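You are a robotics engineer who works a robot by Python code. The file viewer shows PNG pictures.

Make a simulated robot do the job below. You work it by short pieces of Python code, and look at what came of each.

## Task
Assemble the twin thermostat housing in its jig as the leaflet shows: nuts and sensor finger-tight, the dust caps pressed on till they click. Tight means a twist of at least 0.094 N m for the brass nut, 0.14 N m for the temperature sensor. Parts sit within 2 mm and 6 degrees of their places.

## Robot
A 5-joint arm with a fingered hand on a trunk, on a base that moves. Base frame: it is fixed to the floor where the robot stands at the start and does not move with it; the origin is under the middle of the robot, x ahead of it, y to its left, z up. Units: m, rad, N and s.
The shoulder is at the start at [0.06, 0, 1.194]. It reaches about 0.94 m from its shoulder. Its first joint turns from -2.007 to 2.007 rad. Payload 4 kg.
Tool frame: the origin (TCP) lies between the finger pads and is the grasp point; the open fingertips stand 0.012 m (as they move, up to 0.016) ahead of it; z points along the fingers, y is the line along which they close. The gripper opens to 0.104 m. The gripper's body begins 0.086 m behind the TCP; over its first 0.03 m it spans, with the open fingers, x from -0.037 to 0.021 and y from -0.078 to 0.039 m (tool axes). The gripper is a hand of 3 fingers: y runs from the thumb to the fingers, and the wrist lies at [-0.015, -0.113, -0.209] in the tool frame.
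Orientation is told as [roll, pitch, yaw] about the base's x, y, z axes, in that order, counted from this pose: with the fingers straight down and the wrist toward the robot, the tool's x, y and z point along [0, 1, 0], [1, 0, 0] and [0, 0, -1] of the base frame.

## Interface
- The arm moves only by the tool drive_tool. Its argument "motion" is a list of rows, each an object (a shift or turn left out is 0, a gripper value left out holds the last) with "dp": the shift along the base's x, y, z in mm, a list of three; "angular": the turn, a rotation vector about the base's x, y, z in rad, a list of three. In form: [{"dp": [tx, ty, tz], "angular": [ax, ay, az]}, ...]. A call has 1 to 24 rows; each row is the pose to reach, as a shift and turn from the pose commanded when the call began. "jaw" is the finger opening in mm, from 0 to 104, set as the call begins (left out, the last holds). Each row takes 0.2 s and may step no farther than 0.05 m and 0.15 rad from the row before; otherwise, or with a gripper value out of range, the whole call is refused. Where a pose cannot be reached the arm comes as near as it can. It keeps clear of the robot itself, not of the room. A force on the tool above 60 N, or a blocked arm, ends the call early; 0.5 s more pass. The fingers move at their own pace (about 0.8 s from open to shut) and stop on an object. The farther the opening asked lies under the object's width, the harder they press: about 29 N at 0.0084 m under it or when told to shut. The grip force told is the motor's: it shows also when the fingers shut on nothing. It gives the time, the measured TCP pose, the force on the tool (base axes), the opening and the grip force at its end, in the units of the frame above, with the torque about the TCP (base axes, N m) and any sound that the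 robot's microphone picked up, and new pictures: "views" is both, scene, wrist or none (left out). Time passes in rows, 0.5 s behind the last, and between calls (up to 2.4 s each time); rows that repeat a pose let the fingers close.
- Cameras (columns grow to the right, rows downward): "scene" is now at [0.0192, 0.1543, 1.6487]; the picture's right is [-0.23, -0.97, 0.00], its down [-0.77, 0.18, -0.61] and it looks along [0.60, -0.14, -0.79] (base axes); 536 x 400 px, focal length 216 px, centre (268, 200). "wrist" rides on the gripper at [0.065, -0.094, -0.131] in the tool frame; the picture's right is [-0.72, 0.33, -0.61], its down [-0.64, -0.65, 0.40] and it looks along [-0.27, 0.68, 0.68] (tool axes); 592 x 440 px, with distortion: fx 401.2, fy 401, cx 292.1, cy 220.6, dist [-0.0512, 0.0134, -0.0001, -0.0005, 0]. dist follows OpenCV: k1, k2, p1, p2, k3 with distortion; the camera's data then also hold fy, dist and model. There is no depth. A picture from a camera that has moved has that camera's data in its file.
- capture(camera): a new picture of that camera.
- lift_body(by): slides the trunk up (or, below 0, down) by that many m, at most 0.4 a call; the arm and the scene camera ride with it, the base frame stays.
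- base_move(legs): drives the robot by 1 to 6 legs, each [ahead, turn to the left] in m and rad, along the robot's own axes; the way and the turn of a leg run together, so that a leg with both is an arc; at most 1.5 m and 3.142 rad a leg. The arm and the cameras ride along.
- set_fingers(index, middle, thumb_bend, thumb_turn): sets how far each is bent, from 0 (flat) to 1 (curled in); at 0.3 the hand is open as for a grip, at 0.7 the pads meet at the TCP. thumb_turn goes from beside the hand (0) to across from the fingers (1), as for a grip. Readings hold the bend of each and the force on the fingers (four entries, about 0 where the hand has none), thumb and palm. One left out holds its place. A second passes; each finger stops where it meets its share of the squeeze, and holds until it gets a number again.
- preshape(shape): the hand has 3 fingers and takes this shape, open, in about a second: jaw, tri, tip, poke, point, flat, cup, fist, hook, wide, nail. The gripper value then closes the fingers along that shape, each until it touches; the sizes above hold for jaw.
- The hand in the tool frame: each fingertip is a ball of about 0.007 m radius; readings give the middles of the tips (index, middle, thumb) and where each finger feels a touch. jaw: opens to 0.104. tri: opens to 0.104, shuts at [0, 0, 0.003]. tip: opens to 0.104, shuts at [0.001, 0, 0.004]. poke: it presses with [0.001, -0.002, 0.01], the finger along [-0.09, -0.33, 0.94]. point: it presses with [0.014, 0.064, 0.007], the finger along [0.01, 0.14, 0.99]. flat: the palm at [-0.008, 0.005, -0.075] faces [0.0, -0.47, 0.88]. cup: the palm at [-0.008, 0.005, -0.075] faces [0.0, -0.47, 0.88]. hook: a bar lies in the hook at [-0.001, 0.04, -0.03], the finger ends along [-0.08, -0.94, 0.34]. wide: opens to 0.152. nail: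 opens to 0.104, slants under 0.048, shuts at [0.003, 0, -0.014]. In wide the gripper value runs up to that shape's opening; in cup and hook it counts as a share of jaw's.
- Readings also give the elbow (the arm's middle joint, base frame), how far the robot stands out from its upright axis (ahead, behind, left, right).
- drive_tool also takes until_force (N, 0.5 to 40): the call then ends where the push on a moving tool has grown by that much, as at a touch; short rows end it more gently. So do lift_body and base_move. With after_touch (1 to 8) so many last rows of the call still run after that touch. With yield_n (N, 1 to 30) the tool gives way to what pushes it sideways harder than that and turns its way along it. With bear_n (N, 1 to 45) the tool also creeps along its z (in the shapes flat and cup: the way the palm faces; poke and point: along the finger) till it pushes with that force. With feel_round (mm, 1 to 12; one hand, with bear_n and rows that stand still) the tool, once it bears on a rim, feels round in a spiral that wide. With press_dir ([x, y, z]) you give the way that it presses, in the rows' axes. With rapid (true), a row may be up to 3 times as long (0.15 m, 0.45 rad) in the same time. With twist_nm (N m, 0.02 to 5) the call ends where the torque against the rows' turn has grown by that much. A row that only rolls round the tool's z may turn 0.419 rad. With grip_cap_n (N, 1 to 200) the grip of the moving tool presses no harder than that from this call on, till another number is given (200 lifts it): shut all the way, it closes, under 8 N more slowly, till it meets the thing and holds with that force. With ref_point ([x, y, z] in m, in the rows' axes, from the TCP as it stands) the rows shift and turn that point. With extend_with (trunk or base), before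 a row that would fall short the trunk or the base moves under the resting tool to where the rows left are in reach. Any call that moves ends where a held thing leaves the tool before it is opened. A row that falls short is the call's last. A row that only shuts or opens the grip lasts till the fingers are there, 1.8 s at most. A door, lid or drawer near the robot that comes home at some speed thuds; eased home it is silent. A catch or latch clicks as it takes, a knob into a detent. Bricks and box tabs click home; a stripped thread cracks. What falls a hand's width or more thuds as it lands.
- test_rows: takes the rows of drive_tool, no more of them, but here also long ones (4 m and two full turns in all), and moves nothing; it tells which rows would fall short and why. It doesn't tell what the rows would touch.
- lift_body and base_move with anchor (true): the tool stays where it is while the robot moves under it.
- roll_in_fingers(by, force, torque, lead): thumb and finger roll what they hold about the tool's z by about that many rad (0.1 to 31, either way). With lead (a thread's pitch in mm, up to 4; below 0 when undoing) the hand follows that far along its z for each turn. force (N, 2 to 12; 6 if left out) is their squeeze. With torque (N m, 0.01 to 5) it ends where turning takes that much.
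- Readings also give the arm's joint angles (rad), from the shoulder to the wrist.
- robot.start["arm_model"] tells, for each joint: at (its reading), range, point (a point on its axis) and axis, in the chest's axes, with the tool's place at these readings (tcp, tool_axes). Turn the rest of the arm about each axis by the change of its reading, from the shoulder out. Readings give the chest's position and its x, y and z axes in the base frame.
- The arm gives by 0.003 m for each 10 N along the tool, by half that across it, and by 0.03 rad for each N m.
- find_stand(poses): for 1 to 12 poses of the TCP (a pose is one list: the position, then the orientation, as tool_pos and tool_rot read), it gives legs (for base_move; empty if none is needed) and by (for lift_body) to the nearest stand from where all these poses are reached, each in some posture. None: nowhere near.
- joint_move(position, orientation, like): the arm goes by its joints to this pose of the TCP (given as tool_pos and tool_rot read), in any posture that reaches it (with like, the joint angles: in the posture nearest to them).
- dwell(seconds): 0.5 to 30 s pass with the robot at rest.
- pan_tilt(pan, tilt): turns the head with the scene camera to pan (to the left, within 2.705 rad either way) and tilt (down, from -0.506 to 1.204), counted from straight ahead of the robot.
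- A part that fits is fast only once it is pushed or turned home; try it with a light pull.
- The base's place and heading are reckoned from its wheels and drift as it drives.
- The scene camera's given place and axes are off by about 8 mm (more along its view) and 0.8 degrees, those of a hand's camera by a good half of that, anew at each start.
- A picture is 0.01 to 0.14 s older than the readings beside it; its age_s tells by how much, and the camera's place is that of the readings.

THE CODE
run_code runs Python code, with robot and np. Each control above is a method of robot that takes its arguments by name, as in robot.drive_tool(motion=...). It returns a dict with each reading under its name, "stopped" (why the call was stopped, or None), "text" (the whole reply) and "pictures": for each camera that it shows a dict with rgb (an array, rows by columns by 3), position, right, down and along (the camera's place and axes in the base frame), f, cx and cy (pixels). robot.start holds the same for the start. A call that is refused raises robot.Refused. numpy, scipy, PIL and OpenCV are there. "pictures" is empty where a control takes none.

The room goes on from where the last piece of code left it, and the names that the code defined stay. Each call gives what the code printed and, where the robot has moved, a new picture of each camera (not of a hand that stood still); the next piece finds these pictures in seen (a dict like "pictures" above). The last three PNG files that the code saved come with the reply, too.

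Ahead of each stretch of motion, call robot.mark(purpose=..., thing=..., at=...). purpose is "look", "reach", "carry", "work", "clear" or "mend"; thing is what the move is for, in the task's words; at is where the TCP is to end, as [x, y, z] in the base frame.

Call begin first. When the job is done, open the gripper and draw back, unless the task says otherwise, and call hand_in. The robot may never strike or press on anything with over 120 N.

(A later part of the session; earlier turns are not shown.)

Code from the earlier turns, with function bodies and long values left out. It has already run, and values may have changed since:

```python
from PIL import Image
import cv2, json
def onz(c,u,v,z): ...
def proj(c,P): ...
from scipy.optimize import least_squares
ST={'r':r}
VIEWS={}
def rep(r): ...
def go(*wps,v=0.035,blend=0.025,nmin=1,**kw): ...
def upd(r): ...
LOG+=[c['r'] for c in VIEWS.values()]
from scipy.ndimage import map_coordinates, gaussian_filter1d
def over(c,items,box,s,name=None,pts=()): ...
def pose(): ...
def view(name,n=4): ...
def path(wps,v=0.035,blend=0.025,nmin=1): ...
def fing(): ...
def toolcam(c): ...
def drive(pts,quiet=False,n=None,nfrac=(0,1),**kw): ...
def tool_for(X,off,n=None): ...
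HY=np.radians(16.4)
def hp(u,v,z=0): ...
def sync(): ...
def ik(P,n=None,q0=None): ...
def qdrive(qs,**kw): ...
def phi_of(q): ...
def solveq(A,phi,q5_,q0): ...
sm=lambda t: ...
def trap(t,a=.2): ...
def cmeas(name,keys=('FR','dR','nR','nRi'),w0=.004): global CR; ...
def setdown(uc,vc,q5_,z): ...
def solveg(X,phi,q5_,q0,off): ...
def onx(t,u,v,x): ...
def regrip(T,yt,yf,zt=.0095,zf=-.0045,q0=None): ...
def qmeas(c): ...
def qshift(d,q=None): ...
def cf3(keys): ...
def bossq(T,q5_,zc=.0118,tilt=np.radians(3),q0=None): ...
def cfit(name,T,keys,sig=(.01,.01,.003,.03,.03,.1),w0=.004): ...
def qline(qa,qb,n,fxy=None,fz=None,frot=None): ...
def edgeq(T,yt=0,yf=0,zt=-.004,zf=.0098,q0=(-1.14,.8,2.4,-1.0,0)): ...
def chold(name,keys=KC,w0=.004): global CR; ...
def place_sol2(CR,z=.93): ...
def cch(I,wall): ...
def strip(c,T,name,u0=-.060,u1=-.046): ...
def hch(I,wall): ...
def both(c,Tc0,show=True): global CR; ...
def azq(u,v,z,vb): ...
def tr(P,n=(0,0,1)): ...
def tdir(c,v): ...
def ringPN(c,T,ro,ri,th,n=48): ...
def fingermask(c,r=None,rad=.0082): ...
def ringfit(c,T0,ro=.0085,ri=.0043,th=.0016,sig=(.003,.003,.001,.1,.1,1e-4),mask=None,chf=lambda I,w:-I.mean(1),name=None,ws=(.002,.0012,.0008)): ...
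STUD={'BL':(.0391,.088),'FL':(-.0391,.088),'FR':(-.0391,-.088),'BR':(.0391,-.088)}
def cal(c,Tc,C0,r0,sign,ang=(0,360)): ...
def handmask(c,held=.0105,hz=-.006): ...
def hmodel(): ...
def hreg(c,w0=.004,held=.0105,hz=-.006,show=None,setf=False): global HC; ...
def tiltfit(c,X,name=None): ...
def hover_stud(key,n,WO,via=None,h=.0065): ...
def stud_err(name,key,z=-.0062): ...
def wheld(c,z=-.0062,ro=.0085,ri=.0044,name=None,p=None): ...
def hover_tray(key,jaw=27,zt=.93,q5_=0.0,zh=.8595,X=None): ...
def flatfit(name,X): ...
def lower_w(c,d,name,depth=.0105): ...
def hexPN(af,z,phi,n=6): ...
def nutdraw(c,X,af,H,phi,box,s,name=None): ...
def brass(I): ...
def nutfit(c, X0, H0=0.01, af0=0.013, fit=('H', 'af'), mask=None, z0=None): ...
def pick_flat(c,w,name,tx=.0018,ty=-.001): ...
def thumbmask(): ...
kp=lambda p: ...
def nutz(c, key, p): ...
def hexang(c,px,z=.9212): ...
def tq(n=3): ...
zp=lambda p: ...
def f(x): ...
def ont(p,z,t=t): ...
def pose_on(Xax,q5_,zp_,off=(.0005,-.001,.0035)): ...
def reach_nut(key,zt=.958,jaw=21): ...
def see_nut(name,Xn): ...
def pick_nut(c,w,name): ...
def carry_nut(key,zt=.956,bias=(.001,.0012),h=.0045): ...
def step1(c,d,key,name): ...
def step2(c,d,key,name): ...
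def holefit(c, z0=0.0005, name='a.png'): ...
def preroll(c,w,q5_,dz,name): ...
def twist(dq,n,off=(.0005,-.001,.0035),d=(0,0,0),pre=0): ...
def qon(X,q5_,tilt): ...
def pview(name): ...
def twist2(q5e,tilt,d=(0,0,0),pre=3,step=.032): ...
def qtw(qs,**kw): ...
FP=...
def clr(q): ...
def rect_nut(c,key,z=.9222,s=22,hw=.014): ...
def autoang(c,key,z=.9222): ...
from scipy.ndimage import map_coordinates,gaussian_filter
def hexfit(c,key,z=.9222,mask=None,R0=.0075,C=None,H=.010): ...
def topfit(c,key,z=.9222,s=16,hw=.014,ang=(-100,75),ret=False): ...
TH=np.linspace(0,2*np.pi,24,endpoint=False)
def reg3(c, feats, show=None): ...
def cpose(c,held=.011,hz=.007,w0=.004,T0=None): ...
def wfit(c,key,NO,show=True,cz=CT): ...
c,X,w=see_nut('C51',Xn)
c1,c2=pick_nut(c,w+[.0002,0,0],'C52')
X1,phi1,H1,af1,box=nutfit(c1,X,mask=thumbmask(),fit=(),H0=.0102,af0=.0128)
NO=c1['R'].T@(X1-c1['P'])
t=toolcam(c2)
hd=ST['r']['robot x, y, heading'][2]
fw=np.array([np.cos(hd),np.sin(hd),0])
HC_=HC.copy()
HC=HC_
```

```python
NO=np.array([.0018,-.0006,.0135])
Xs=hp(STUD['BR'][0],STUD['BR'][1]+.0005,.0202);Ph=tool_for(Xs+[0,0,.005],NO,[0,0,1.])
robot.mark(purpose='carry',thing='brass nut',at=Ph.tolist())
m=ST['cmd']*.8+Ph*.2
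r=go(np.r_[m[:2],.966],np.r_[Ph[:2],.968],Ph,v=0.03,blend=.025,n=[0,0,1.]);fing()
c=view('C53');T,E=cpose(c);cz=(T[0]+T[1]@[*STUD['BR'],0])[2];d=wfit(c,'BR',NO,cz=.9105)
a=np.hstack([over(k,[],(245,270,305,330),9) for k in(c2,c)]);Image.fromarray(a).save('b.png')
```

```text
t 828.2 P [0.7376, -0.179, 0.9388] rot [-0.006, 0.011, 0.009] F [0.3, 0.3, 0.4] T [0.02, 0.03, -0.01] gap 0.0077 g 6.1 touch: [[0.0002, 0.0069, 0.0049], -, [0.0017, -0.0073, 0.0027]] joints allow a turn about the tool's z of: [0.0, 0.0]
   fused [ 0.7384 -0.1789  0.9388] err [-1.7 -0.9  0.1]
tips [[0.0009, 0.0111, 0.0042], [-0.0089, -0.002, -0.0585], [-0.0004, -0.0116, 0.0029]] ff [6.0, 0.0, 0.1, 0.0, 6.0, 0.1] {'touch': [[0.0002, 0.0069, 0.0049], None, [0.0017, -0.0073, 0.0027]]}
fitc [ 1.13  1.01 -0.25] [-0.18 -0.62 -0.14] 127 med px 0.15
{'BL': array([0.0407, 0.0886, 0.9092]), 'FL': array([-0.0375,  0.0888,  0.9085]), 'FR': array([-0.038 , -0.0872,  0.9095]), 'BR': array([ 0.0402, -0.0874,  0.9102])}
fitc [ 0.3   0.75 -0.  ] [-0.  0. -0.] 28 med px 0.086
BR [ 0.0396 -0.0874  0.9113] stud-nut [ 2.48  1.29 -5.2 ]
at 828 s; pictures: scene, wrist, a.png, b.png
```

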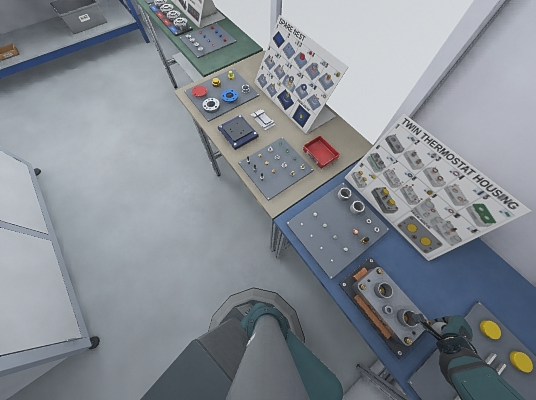

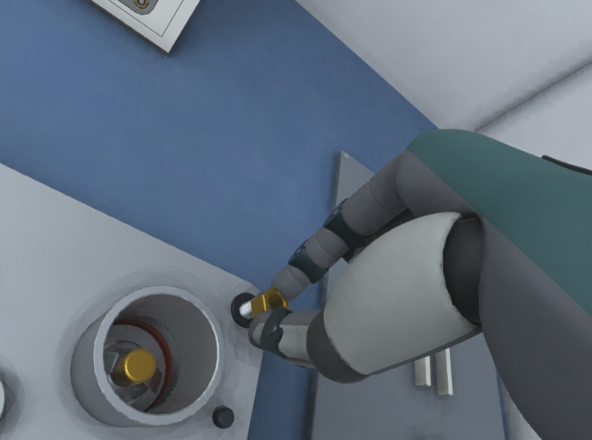

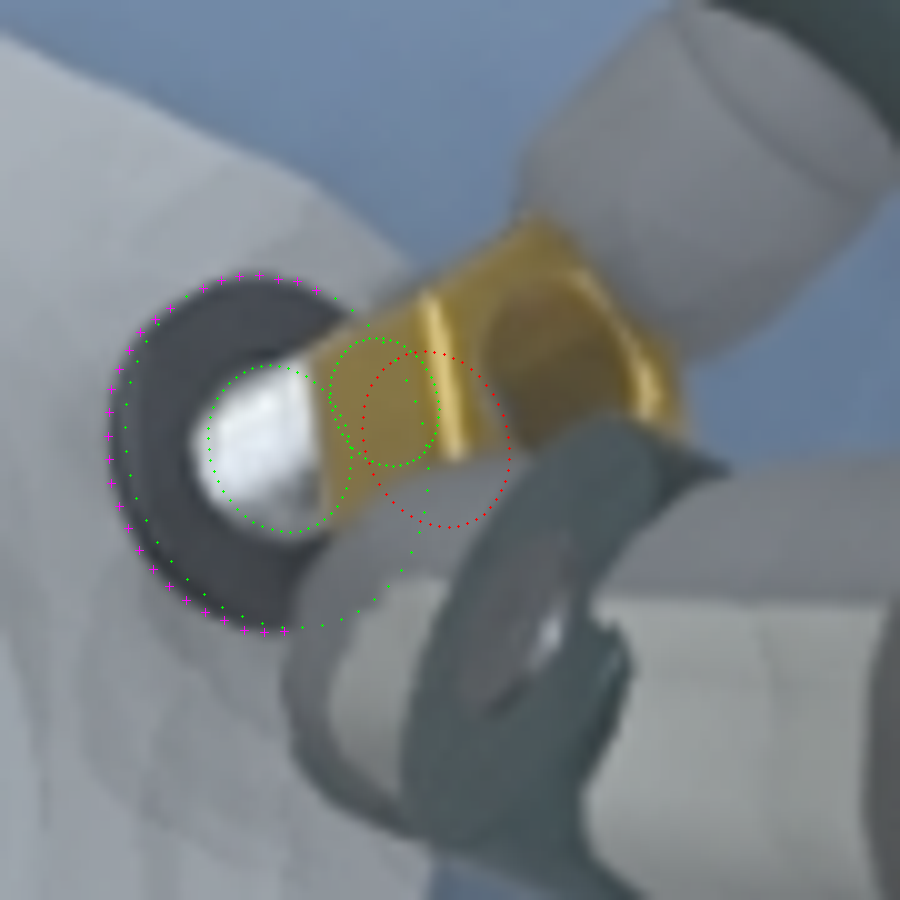

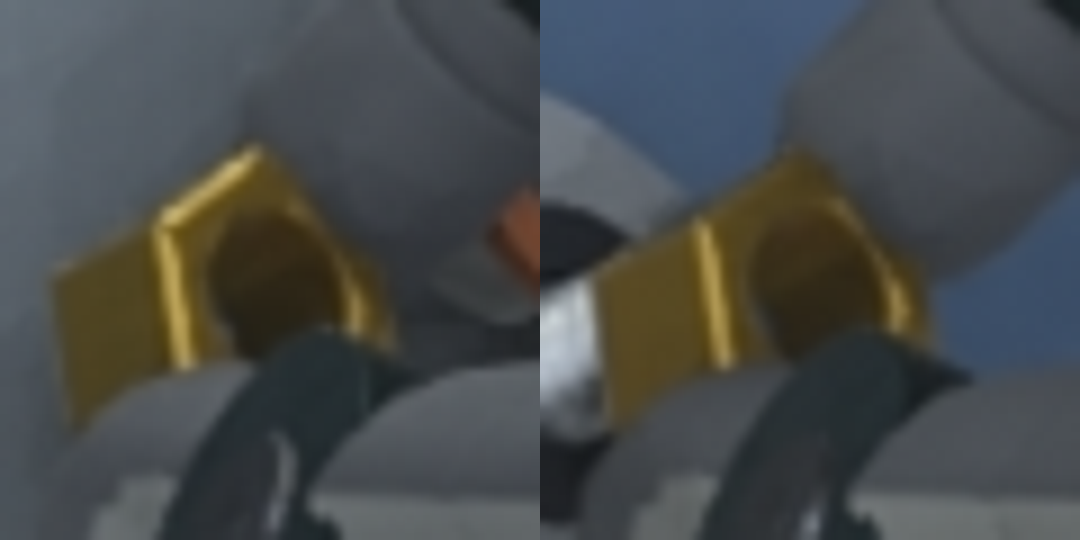

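```python
a=ST['cmd']+[.0025,.0012,0]
r=drive([a+[0,0,-.0013],a+[0,0,-.0026]],quiet=True);rep(r)
c=view('C54');T,E=cpose(c);d=wfit(c,'BR',NO,cz=.9105)
```

```text
t 828.9 P [0.7416, -0.1771, 0.9336] rot [-0.004, 0.011, 0.011] F [-0.7, 0.1, -0.7] T [-0.02, 0.01, -0.01] gap 0.008 g 5.5 touch: [[0.0001, 0.007, 0.0048], -, [0.0011, -0.0063, 0.0031]] joints allow a turn about the tool's z of: [0.0, 0.0]
fitc [ 1.45  0.83 -0.62] [-0.16 -0.55 -0.13] 126 med px 0.149
{'BL': array([0.0409, 0.0883, 0.9088]), 'FL': array([-0.0373,  0.0885,  0.9082]), 'FR': array([-0.0377, -0.0875,  0.9091]), 'BR': array([ 0.0405, -0.0877,  0.9098])}
fitc [ 0.44  0.73 -0.  ] [-0. -0. -0.] 25 med px 0.104
BR [ 0.0397 -0.0874  0.9113] stud-nut [-0.95 -0.24 -1.88]
at 829 s; pictures: scene, wrist, a.png
```

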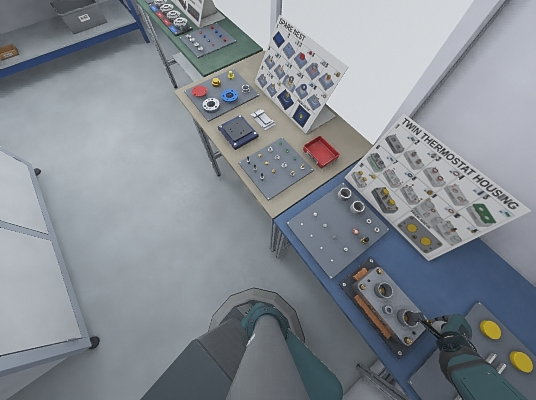

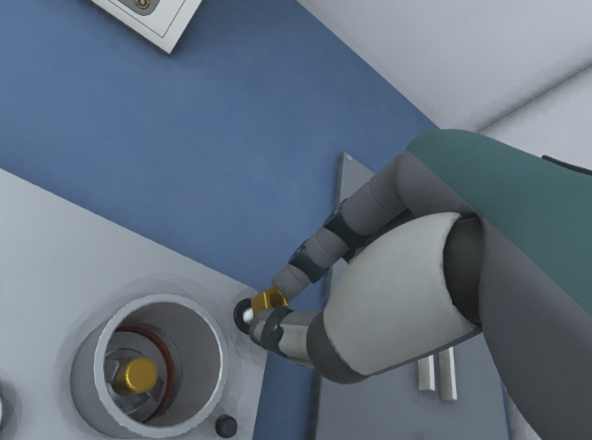

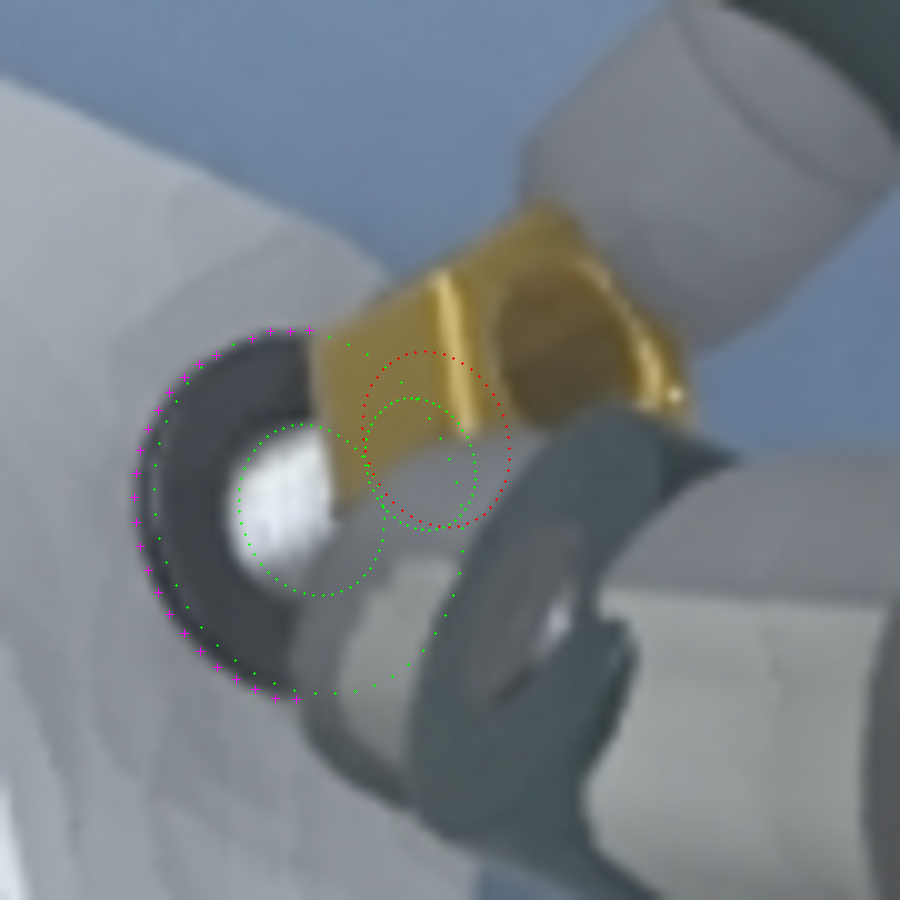

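```python
NO=np.array([.0018,.0003,.0135])
a=ST['cmd']+[-.0014,-.0002,0]
r=drive([a+[0,0,-z] for z in np.r_[0,np.linspace(.001,.0068,6)]],until_force=2.5,quiet=True);rep(r);fing()
c=view('C55',2);print(c['P']);holefit(c)
```

```text
t 830.5 P [0.7396, -0.1788, 0.9285] rot [-0.006, 0.009, 0.009] F [0.1, -0.6, 1.2] T [0.0, -0.04, 0.04] gap 0.0081 g 6.4 touch: [[0.0003, 0.0067, 0.0031], -, [0.001, -0.0068, 0.0023]] joints allow a turn about the tool's z of: [0.0, 0.0]
tips [[0.0002, 0.0123, 0.0048], [-0.009, -0.0017, -0.0594], [-0.0004, -0.0116, 0.0029]] ff [5.7, 0.0, 0.1, 0.1, 6.5, 0.0] {'touch': [[0.0003, 0.0067, 0.0031], None, [0.001, -0.0068, 0.0023]]}
[ 0.7399 -0.1789  0.9296]
at 831 s; pictures: scene, wrist, a.png
```

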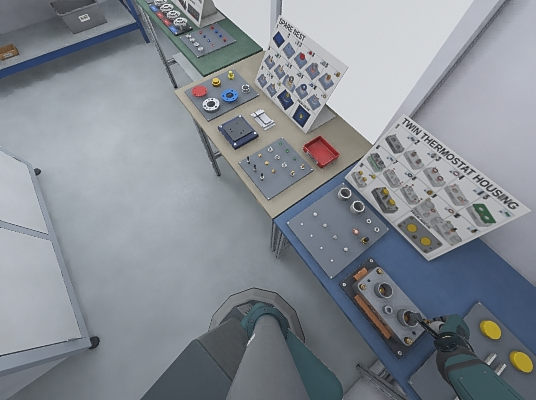

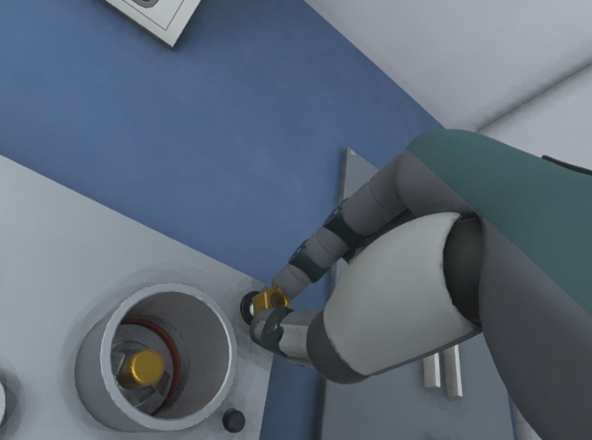

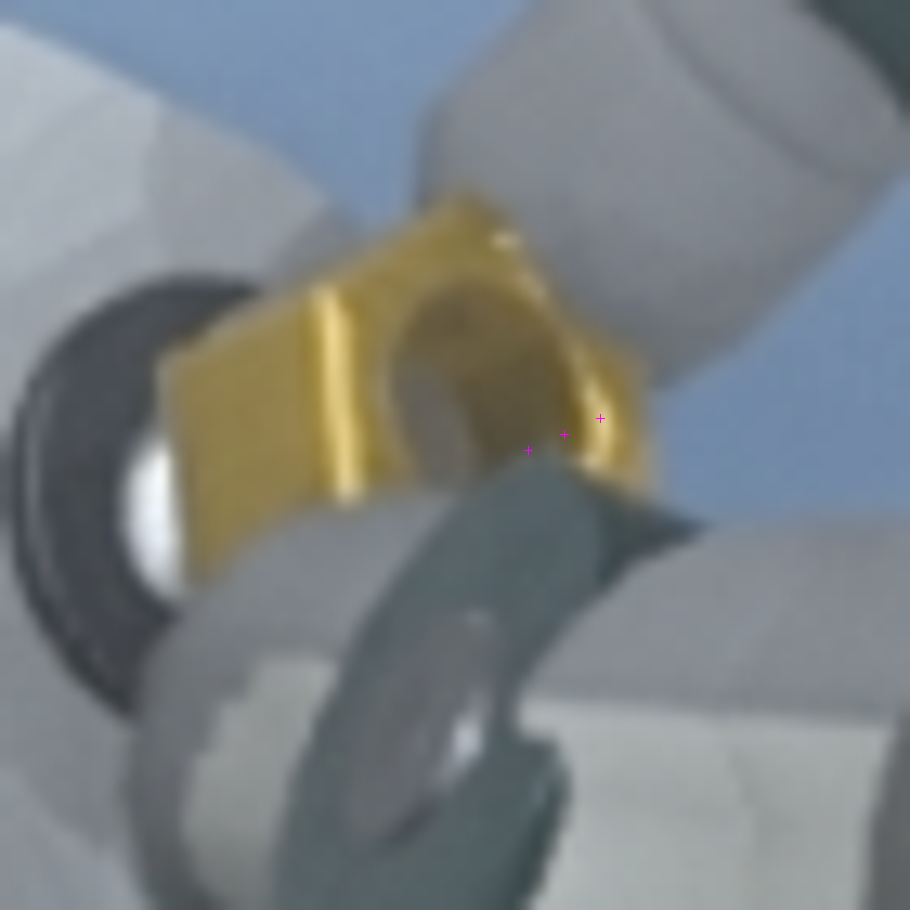

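```python
r=drive([ST['cmd']+[0,0,-z] for z in(.0007,.0014)],until_force=2.0,quiet=True);rep(r);fing()
a=ST['cmd']+tdir(c,[.0011,.0013,0]);z0=pose()[0][2];dz=.9270-z0;print(dz)
robot.mark(purpose='work',thing='brass nut',at=(a+[0,0,-.005]).tolist())
r=drive([ST['cmd'],ST['cmd'],a+[0,0,dz*.5],a+[0,0,dz]],jaw=19,quiet=True);rep(r);fing()
c=view('C56');print(c['P']);T,E=cpose(c,held=.009,hz=.004);holefit(c)
```

```text
t 831.6 P [0.7397, -0.1788, 0.9282] rot [-0.006, 0.009, 0.009] F [-0.4, -0.9, 1.4] T [0.01, -0.03, 0.02] gap 0.0083 g 5.7 touch: [[-0.0002, 0.0066, 0.0035], -, [0.0014, -0.0061, 0.0026]] joints allow a turn about the tool's z of: [0.0, 0.0] stopped in row 2: the force on the tool changed by as much as was asked; the commanded pose now lies on the row's line, as far along as the tool got
tips [[0.001, 0.0115, 0.0041], [-0.009, -0.0017, -0.0594], [-0.0004, -0.0116, 0.0029]] ff [5.9, 0.0, 0.1, 0.0, 6.4, 0.1] {'touch': [[-0.0002, 0.0066, 0.0035], None, [0.0014, -0.0061, 0.0026]]}
-0.0017315032416717058
t 833.2 P [0.7407, -0.1764, 0.9264] rot [-0.004, 0.011, 0.011] F [-0.4, -0.7, -0.4] T [-0.01, 0.02, -0.04] gap 0.0178 g 0.0 joints allow a turn about the tool's z of: [0.0, 0.0]
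tips [[0.0, 0.0171, 0.0049], [-0.0098, -0.0038, -0.0468], [-0.0003, -0.0171, 0.0031]] ff [0.0, 0.0, 0.0, 0.0, 0.1, 0.1] {}
[ 0.7413 -0.1768  0.9276]
fitc [ 1.23  1.57 -0.56] [-0.09 -0.44 -0.11] 123 med px 0.15
{'BL': array([0.0409, 0.0891, 0.909 ]), 'FL': array([-0.0373,  0.0893,  0.9085]), 'FR': array([-0.0377, -0.0867,  0.9091]), 'BR': array([ 0.0405, -0.0869,  0.9096])}
at 833 s; pictures: scene, wrist, a.png
```

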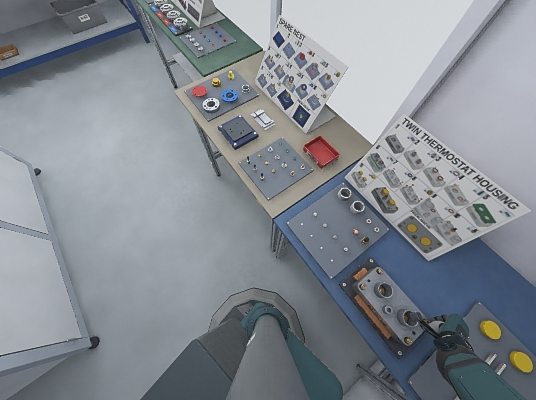

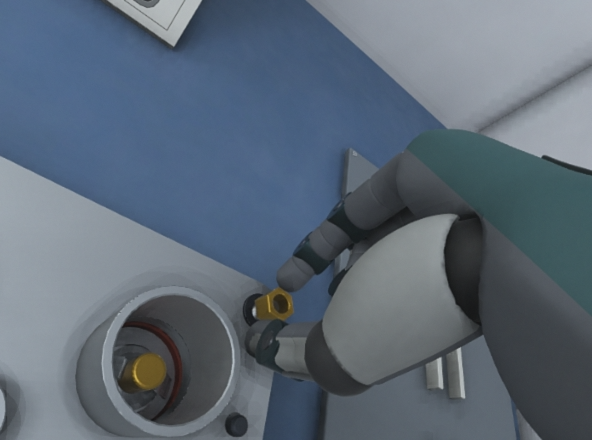

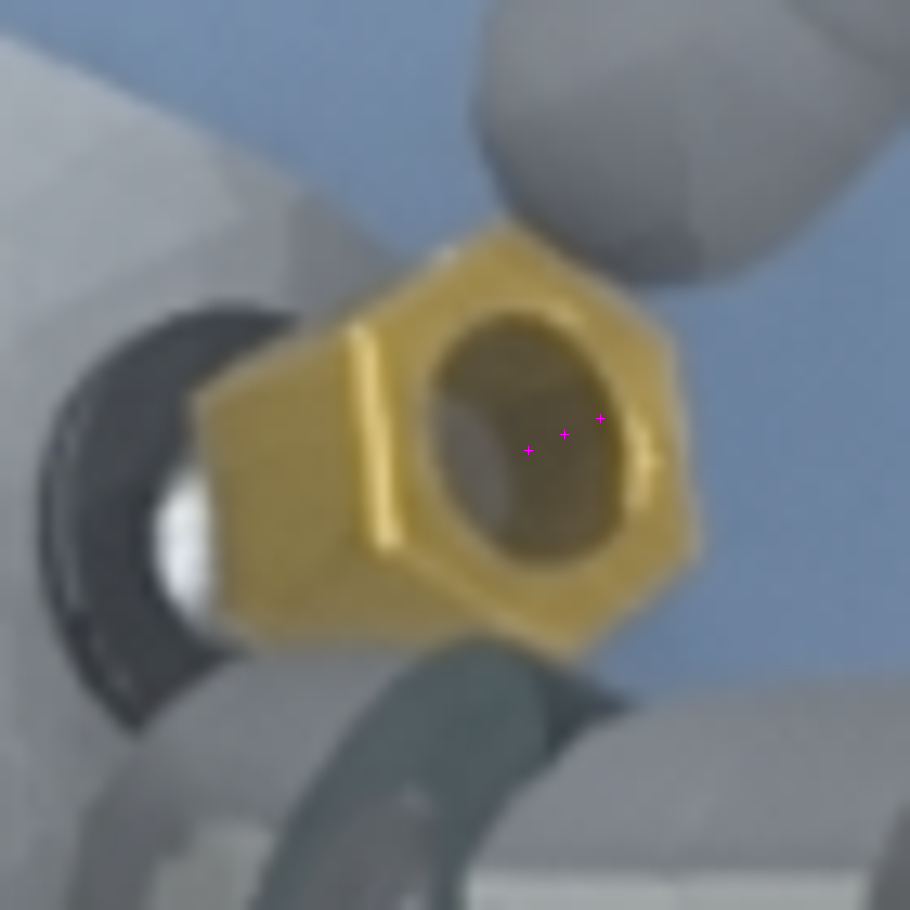

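```python
r=drive([ST['cmd']+[0,0,-.0009]]*2,quiet=True);rep(r)
r=upd(robot.roll_in_fingers(by=20,force=9,lead=1.2));rep(r);fing();sync()
c=view('C57',2);print(c['P']);T,E=cpose(c,held=.009,hz=.004);holefit(c)
```

```text
t 833.7 P [0.7407, -0.1763, 0.9253] rot [-0.004, 0.011, 0.011] F [-0.8, -0.4, -0.4] T [0.03, -0.01, 0.02] gap 0.0178 g 0.0 joints allow a turn about the tool's z of: [0.0, 0.0]
t 883.6 P [0.7406, -0.1768, 0.9231] rot [-0.004, 0.011, 0.011] F [-0.4, -0.3, 0.2] T [-0.02, -0.01, 0.02] gap 0.0211 g 0.0 mean force: [-0.14, -0.32, 0.06] fingers rolled: 19.984 strokes: 24
tips [[0.0052, 0.0141, 0.0042], [-0.008, -0.004, -0.0509], [-0.0024, -0.0171, 0.0017]] ff [0.1, 0.1, 0.0, 0.0, 0.0, 0.0] {}
[ 0.7404 -0.1767  0.9235]
fitc [0.78 1.04 0.14] [-0.23 -0.52 -0.12] 116 med px 0.173
{'BL': array([0.0403, 0.0887, 0.9095]), 'FL': array([-0.0379,  0.0889,  0.9089]), 'FR': array([-0.0383, -0.0871,  0.91  ]), 'BR': array([ 0.0399, -0.0873,  0.9106])}
at 884 s; pictures: scene, wrist, a.png
```

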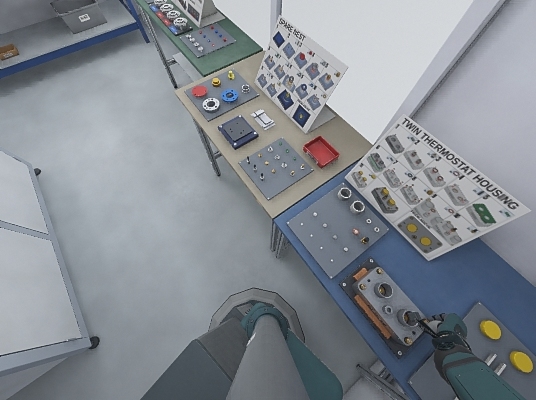

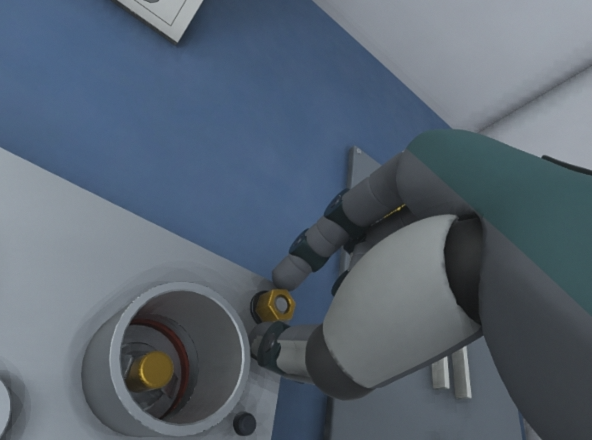

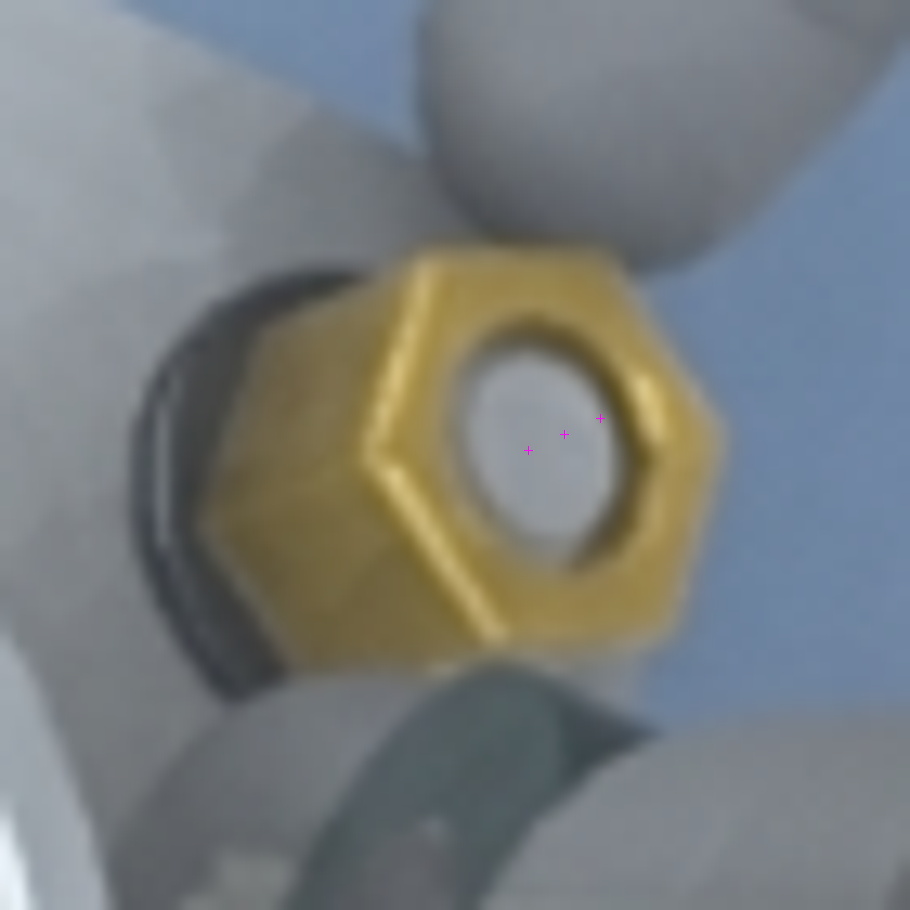

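```python
print(topfit(c,'BR'))
r=upd(robot.roll_in_fingers(by=6,force=12));rep(r);fing()
c=view('C58');holefit(c);print(topfit(c,'BR'))
```

```text
(np.float64(9.2), np.float64(6.94), np.float64(0.082))
t 894.4 P [0.7411, -0.1773, 0.9217] rot [-0.004, 0.011, 0.009] F [-0.1, 0.9, -0.5] T [0.05, 0.03, -0.04] gap 0.0177 g 0.0 mean force: [-0.31, -0.16, 0.61] touch: [-, -, [0.0041, -0.0211, 0.0118]] fingers rolled: 2.95 strokes: 4 stopped: it turns too hard, or the strokes slip, at about 0.28 N m
tips [[0.0, 0.0169, 0.0045], [-0.0078, -0.0027, -0.0447], [0.0012, -0.0179, 0.0025]] ff [0.0, 0.0, 0.1, 0.0, 0.8, 0.0] {'touch': [None, None, [0.0041, -0.0211, 0.0118]]}
(np.float64(20.9), np.float64(6.54), np.float64(0.121))
at 894 s; pictures: scene, wrist, a.png
```

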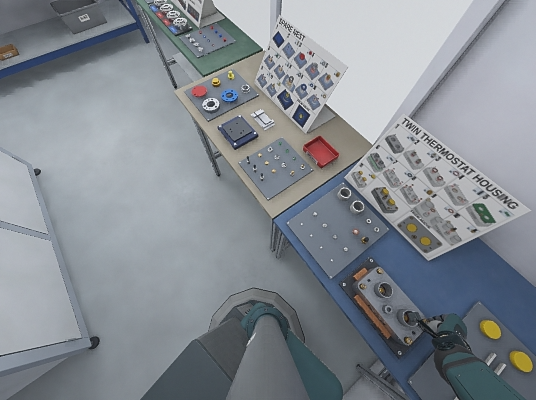

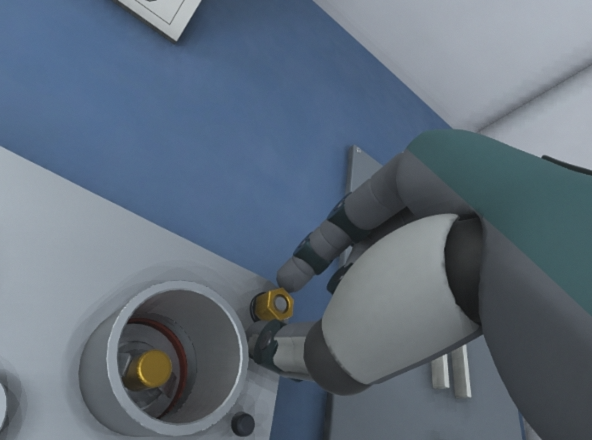

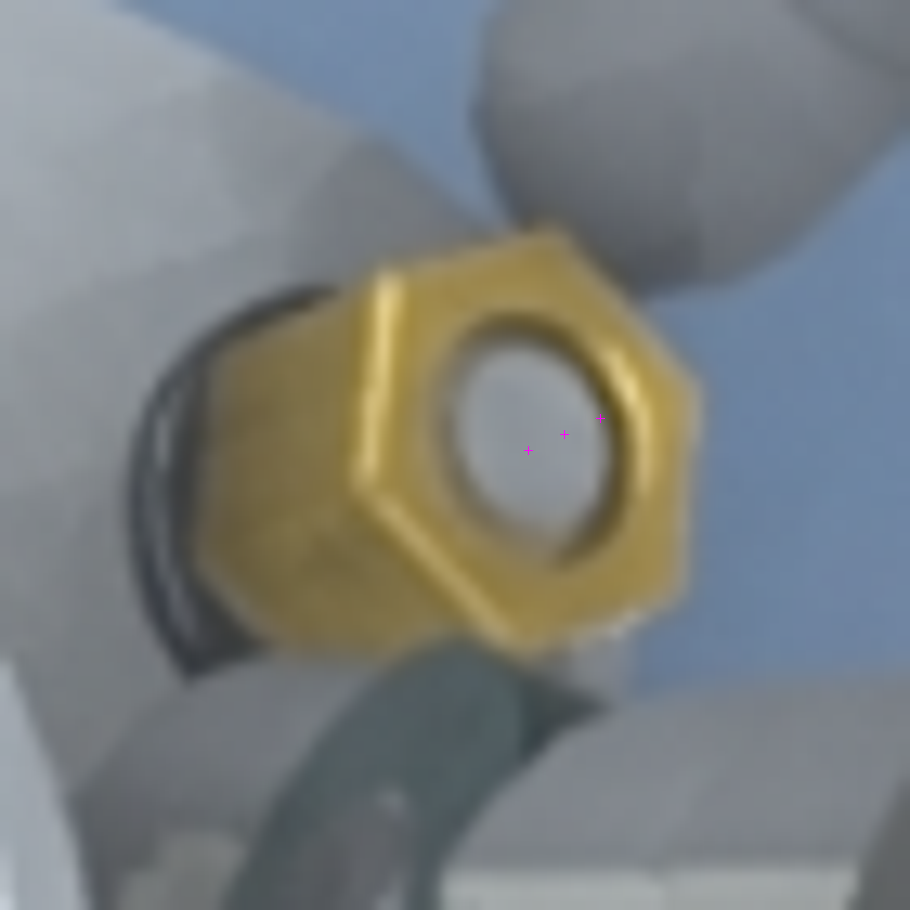

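```python
def depthfit(c,key,z=.9222,s=16,hw=.014,show=False):
    C=hp(*STUD[key],0);n=int(2*hw*1000*s);gx=np.linspace(-hw,hw,n);GX,GY=np.meshgrid(gx,gx)
    P=np.stack([C[0]-GY,C[1]-GX,np.full_like(GX,z)],-1);uv=proj(c,P.reshape(-1,3)).reshape(n,n,2).astype(np.float32)
    I=cv2.remap(c['rgb'].astype(np.float32),uv[...,0],uv[...,1],cv2.INTER_CUBIC);B=((I[...,0]+I[...,1])/2-I[...,2])/(I.sum(2)/3+20);Bl=I[...,2]
    best=max(((np.mean(map_coordinates(B,[cy+5.2*s*np.sin(TH),cx+5.2*s*np.cos(TH)],order=1))-np.mean(map_coordinates(B,[cy+2.5*s*np.sin(TH),cx+2.5*s*np.cos(TH)],order=1))),cx,cy) for cx in range(n//2-48,n//2+49,3) for cy in range(n//2-48,n//2+49,3))
    _,cx,cy=best;v=np.r_[C[:2],z]-c['position'];tn=np.hypot(*v[:2])/-v[2];av=np.arctan2(v[1],v[0])
    def ring(F,a0,a1,r0,r1):
        E=[];rr=np.arange(r0,r1,.04)*s
        for a_ in av+np.radians(np.arange(a0,a1,3.)):
            pr=map_coordinates(F,[cy-rr*np.cos(a_),cx-rr*np.sin(a_)],order=1);g=-gaussian_filter1d(pr,5,order=1);j=g.argmax();E.append([rr[j]*np.cos(a_)/s,rr[j]*np.sin(a_)/s])
        return np.array(E)
    E1=ring(Bl,-70,70,2.2,4.4);E2=ring(B,-75,75,5.4,8.8)
    def f(x):
        N=np.stack([np.cos(x[2]+np.pi/6+np.arange(6)*np.pi/3),np.sin(x[2]+np.pi/6+np.arange(6)*np.pi/3)],1);return ((E2-x[:2])@N.T).max(1)-6.5
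    b=min((least_squares(f,[0,0,a0],loss='soft_l1',f_scale=.1) for a0 in(0,.35,.7)),key=lambda s:s.cost)
    a=least_squares(lambda x:np.linalg.norm(E1-x,axis=1)-3.2,[0,0],loss='soft_l1',f_scale=.1)
    u=np.array([np.cos(av),np.sin(av)]);return 'stud below top %.2f mm'%((b.x[:2]-a.x)@u/tn),'ang %.1f'%(np.degrees(b.x[2])%60)
for key,ks in(('BL',('C9','C13','C16','C18','C22','C25','C26','C33','C40','D1','D5')),('FL',('C27','C29','C32','C33','C34','C40','D1','D3','D4','D5')),('FR',('C47','C48','C49')),('BR',('C57','C58'))):
    for k in ks: print(key,k,VIEWS[k]['r']['clock'],*depthfit(VIEWS[k],key))
```

```text
BL C9 410.4 stud below top 2.00 mm ang 17.4
BL C13 463.0 stud below top 0.10 mm ang 14.6
BL C16 479.2 stud below top -0.13 mm ang 6.9
BL C18 495.1 stud below top -0.19 mm ang 0.3
BL C22 516.3 stud below top -0.04 mm ang 35.8
BL C25 522.9 stud below top 0.03 mm ang 41.2
BL C26 584.0 stud below top 0.07 mm ang 6.8
BL C33 620.7 stud below top 0.10 mm ang 10.4
BL C40 644.6 stud below top 0.04 mm ang 21.3
BL D1 664.6 stud below top -0.03 mm ang 19.6
BL D5 701.3 stud below top 0.12 mm ang 20.2
FL C27 586.7 stud below top -0.23 mm ang 9.2
FL C29 595.3 stud below top -0.30 mm ang 0.9
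FL C32 612.7 stud below top -0.32 mm ang 22.0
FL C33 620.7 stud below top -0.16 mm ang 14.7
FL C34 623.4 stud below top -0.13 mm ang 10.8
FL C40 644.6 stud below top -0.37 mm ang 19.8
FL D1 664.6 stud below top -0.38 mm ang 21.0
FL D3 674.1 stud below top -0.20 mm ang 22.0
FL D4 681.3 stud below top -0.25 mm ang 15.4
FL D5 701.3 stud below top -0.21 mm ang 14.8
FR C47 762.8 stud below top 1.90 mm ang 51.4
FR C48 805.6 stud below top 0.46 mm ang 28.0
FR C49 812.8 stud below top 0.37 mm ang 20.5
BR C57 883.6 stud below top 0.46 mm ang 9.6
BR C58 894.4 stud below top -0.02 mm ang 21.5
at 894 s; pictures: none, as the robot has not moved
```

```python
r=upd(robot.roll_in_fingers(by=3,force=12));rep(r);fing()
c=view('C59',6);holefit(c);print(topfit(c,'BR'),depthfit(c,'BR'))
```

```text
t 901.8 P [0.7411, -0.1774, 0.9218] rot [-0.004, 0.009, 0.007] F [-1.7, 0.4, 1.4] T [0.0, -0.02, 0.04] gap 0.0124 g 0.0 mean force: [-0.07, -0.66, 2.21] touch: [[0.0051, 0.0089, 0.0097], -, [0.0043, -0.0185, 0.0116]] fingers rolled: 2.95 strokes: 2 stopped: it turns too hard, or the strokes slip, at about 0.18 N m
tips [[0.0018, 0.0107, 0.004], [-0.009, -0.0026, -0.0516], [0.001, -0.0164, 0.003]] ff [0.4, 0.1, 0.1, 0.0, 0.9, 0.0] {'touch': [[0.0051, 0.0089, 0.0097], None, [0.0043, -0.0185, 0.0116]]}
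(np.float64(18.5), np.float64(6.68), np.float64(0.09)) ('stud below top -0.26 mm', 'ang 19.7')
at 902 s; pictures: scene, wrist, a.png
```

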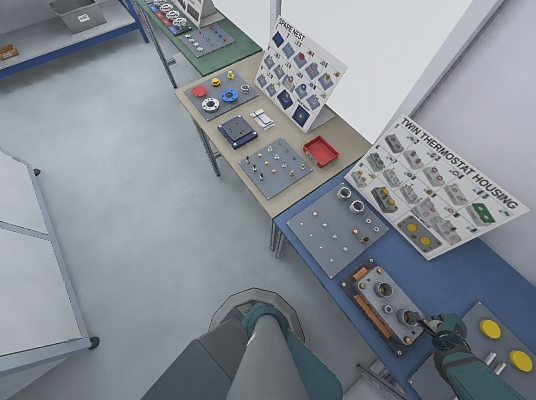

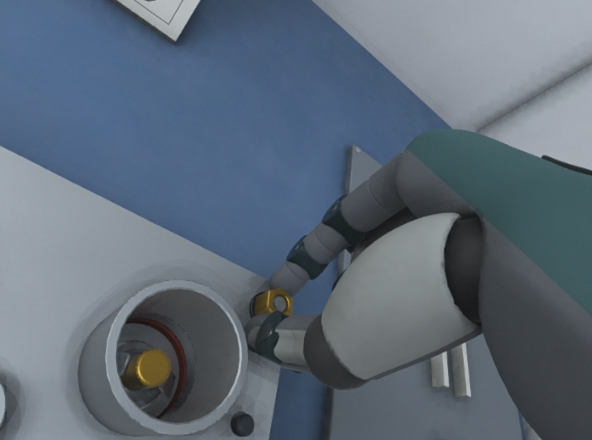

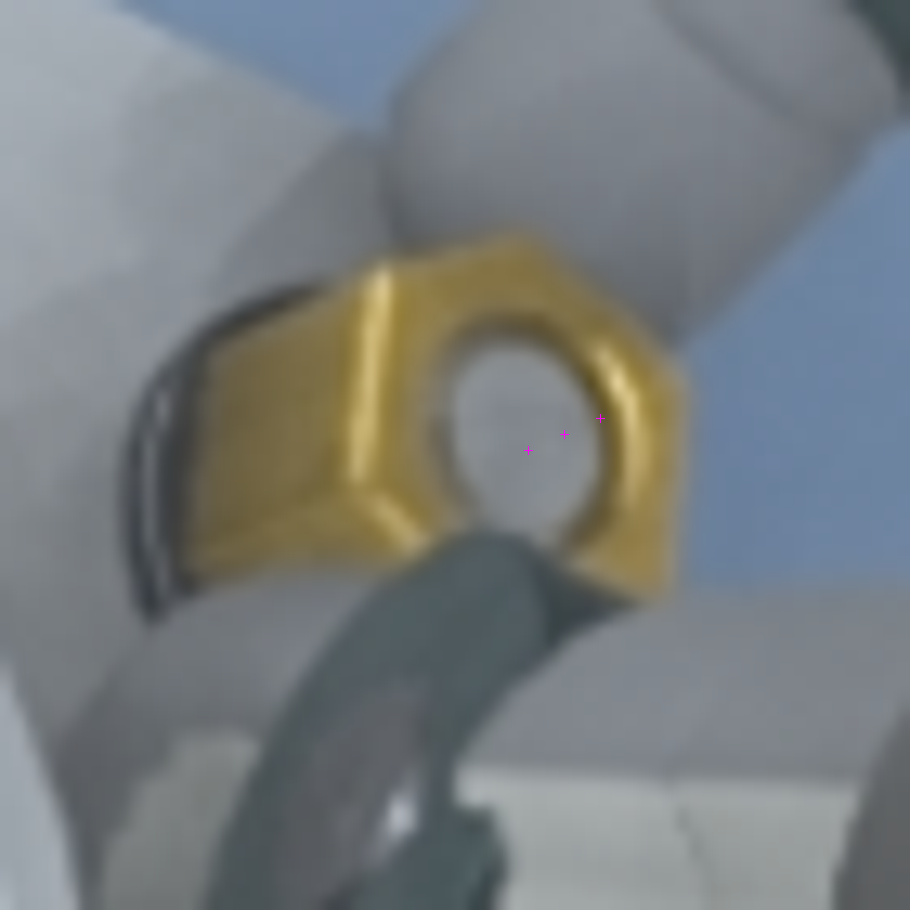

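```python
sync();ST['cmd']=ST['cmd']-[0,0,.001];ST['n']=np.array([0,0,1.])
def to_nut(key,zt,name,z=.9245,duv=(0,0),via=None):
    Pv=tool_for(hp(STUD[key][0]+duv[0],STUD[key][1]+duv[1],z-.9),[.0005,-.001,0],[0,0,1.])
    robot.mark(purpose='reach',thing='brass nut',at=Pv.tolist())
    wps=[np.r_[ST['cmd'][:2],zt]]+([] if via is None else [via])+[np.r_[Pv[:2],zt],Pv+[0,0,.002]]
    pts=path(wps,v=.02,blend=.012)
    r=drive([ST['cmd']]+list(pts[:23]) if len(pts)<24 else list(pts),jaw=21);fing()
    c=view(name);T,E=cpose(c,held=.009,hz=.004);holefit(c);return c,T
c,T=to_nut('FR',.944,'C60',duv=(.0005,.0005))
```

```text
t 905.0 P [0.6644, -0.196, 0.9274] rot [-0.003, 0.005, -0.032] F [-1.2, 0.6, -0.4] T [-0.04, 0.0, 0.0] gap 0.0209 g 0.1 joints allow a turn about the tool's z of: [0.0, 0.0]
   fused [ 0.6656 -0.1964  0.9281] err [0.1 0.8 1.6]
tips [[0.0005, 0.0165, 0.0038], [-0.0092, -0.0041, -0.0474], [0.0, -0.0187, 0.003]] ff [0.0, 0.0, 0.1, 0.0, 0.1, 0.1] {}
fitc [0.1  1.37 1.61] [ 0.13 -0.2  -0.38] 218 med px 0.166
{'BL': array([0.0401, 0.089 , 0.9115]), 'FL': array([-0.0381,  0.0896,  0.9112]), 'FR': array([-0.0392, -0.0864,  0.9109]), 'BR': array([ 0.039 , -0.087 ,  0.9113])}
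at 905 s; pictures: scene, wrist, a.png
```

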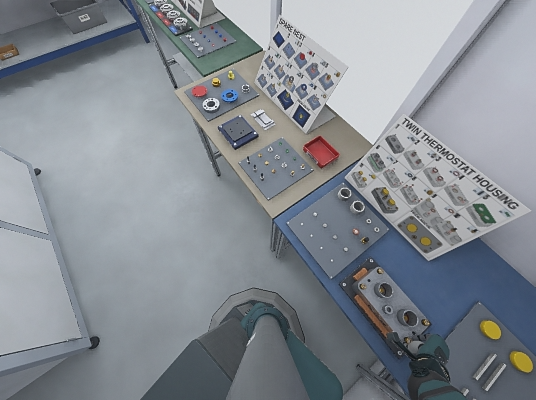

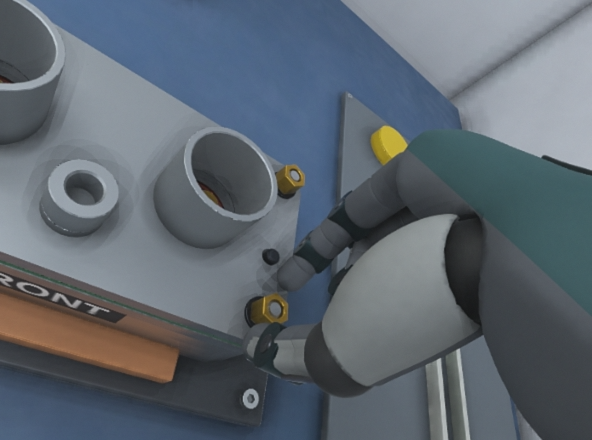

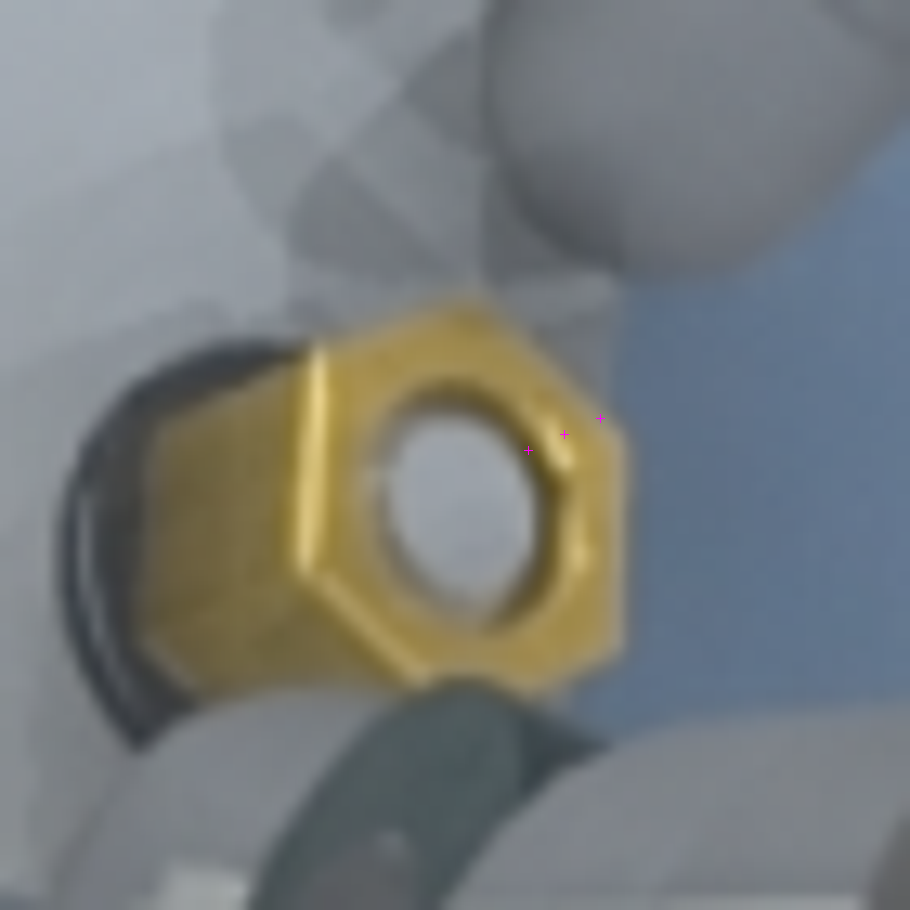

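```python
def seat_on(c,T,key,hole,name,zc_=.0139):
    cz=(T[0]+T[1]@[*STUD[key],0])[2];Xh=onz(c,*zp(hole),cz+.0117);w=c['R'].T@(Xh-c['P']);dz=c['P'][2]-cz-zc_;print('nut in tool',w.round(4),'sink',round(dz,4))
    a=ST['cmd']+tdir(c,[w[0]-.0004,w[1]+.001,0])
    robot.mark(purpose='work',thing='brass nut',at=(a+[0,0,-dz]).tolist())
    r=drive([a+[0,0,-dz*.5],a+[0,0,-dz]],quiet=True);rep(r);fing()
    c=view(name);holefit(c,name='b.png');print(topfit(c,key),depthfit(c,key));return c
def tighten(key,name,by=4):
    r=upd(robot.roll_in_fingers(by=by,force=12));rep(r);fing()
    c=view(name,6);holefit(c);print(topfit(c,key),depthfit(c,key));return c
c=seat_on(c,T,'FR',(465,505),'C61')
c=tighten('FR','C62',5)
```

```text
nut in tool [-0.0001 -0.0016  0.0059] sink 0.0037
t 905.7 P [0.6645, -0.1957, 0.9251] rot [-0.003, 0.005, -0.032] F [-0.2, -0.2, -0.3] T [0.01, 0.03, 0.02] gap 0.0209 g 0.0 joints allow a turn about the tool's z of: [0.0, 0.0]
tips [[0.0005, 0.0165, 0.0038], [-0.0092, -0.0041, -0.0474], [0.0, -0.0187, 0.003]] ff [0.1, 0.0, 0.0, 0.0, 0.1, 0.0] {}
(np.float64(19.2), np.float64(6.65), np.float64(0.153)) ('stud below top 0.33 mm', 'ang 19.8')
t 913.0 P [0.6641, -0.1959, 0.9248] rot [-0.005, 0.005, -0.032] F [0.9, -0.3, 0.7] T [0.04, 0.0, 0.0] gap 0.0174 g 0.1 mean force: [-0.01, -0.07, 0.07] fingers rolled: 1.222 strokes: 2 stopped: it turns too hard, or the strokes slip, at about 0.10 N m
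tips [[0.0007, 0.0143, 0.0035], [-0.0082, -0.0021, -0.052], [0.0017, -0.0169, 0.0034]] ff [0.0, 0.0, 0.1, 0.0, 0.0, 0.0] {}
(np.float64(4.1), np.float64(6.88), np.float64(0.128)) ('stud below top 0.58 mm', 'ang 4.4')
at 913 s; pictures: scene, wrist, b.png, a.png
```

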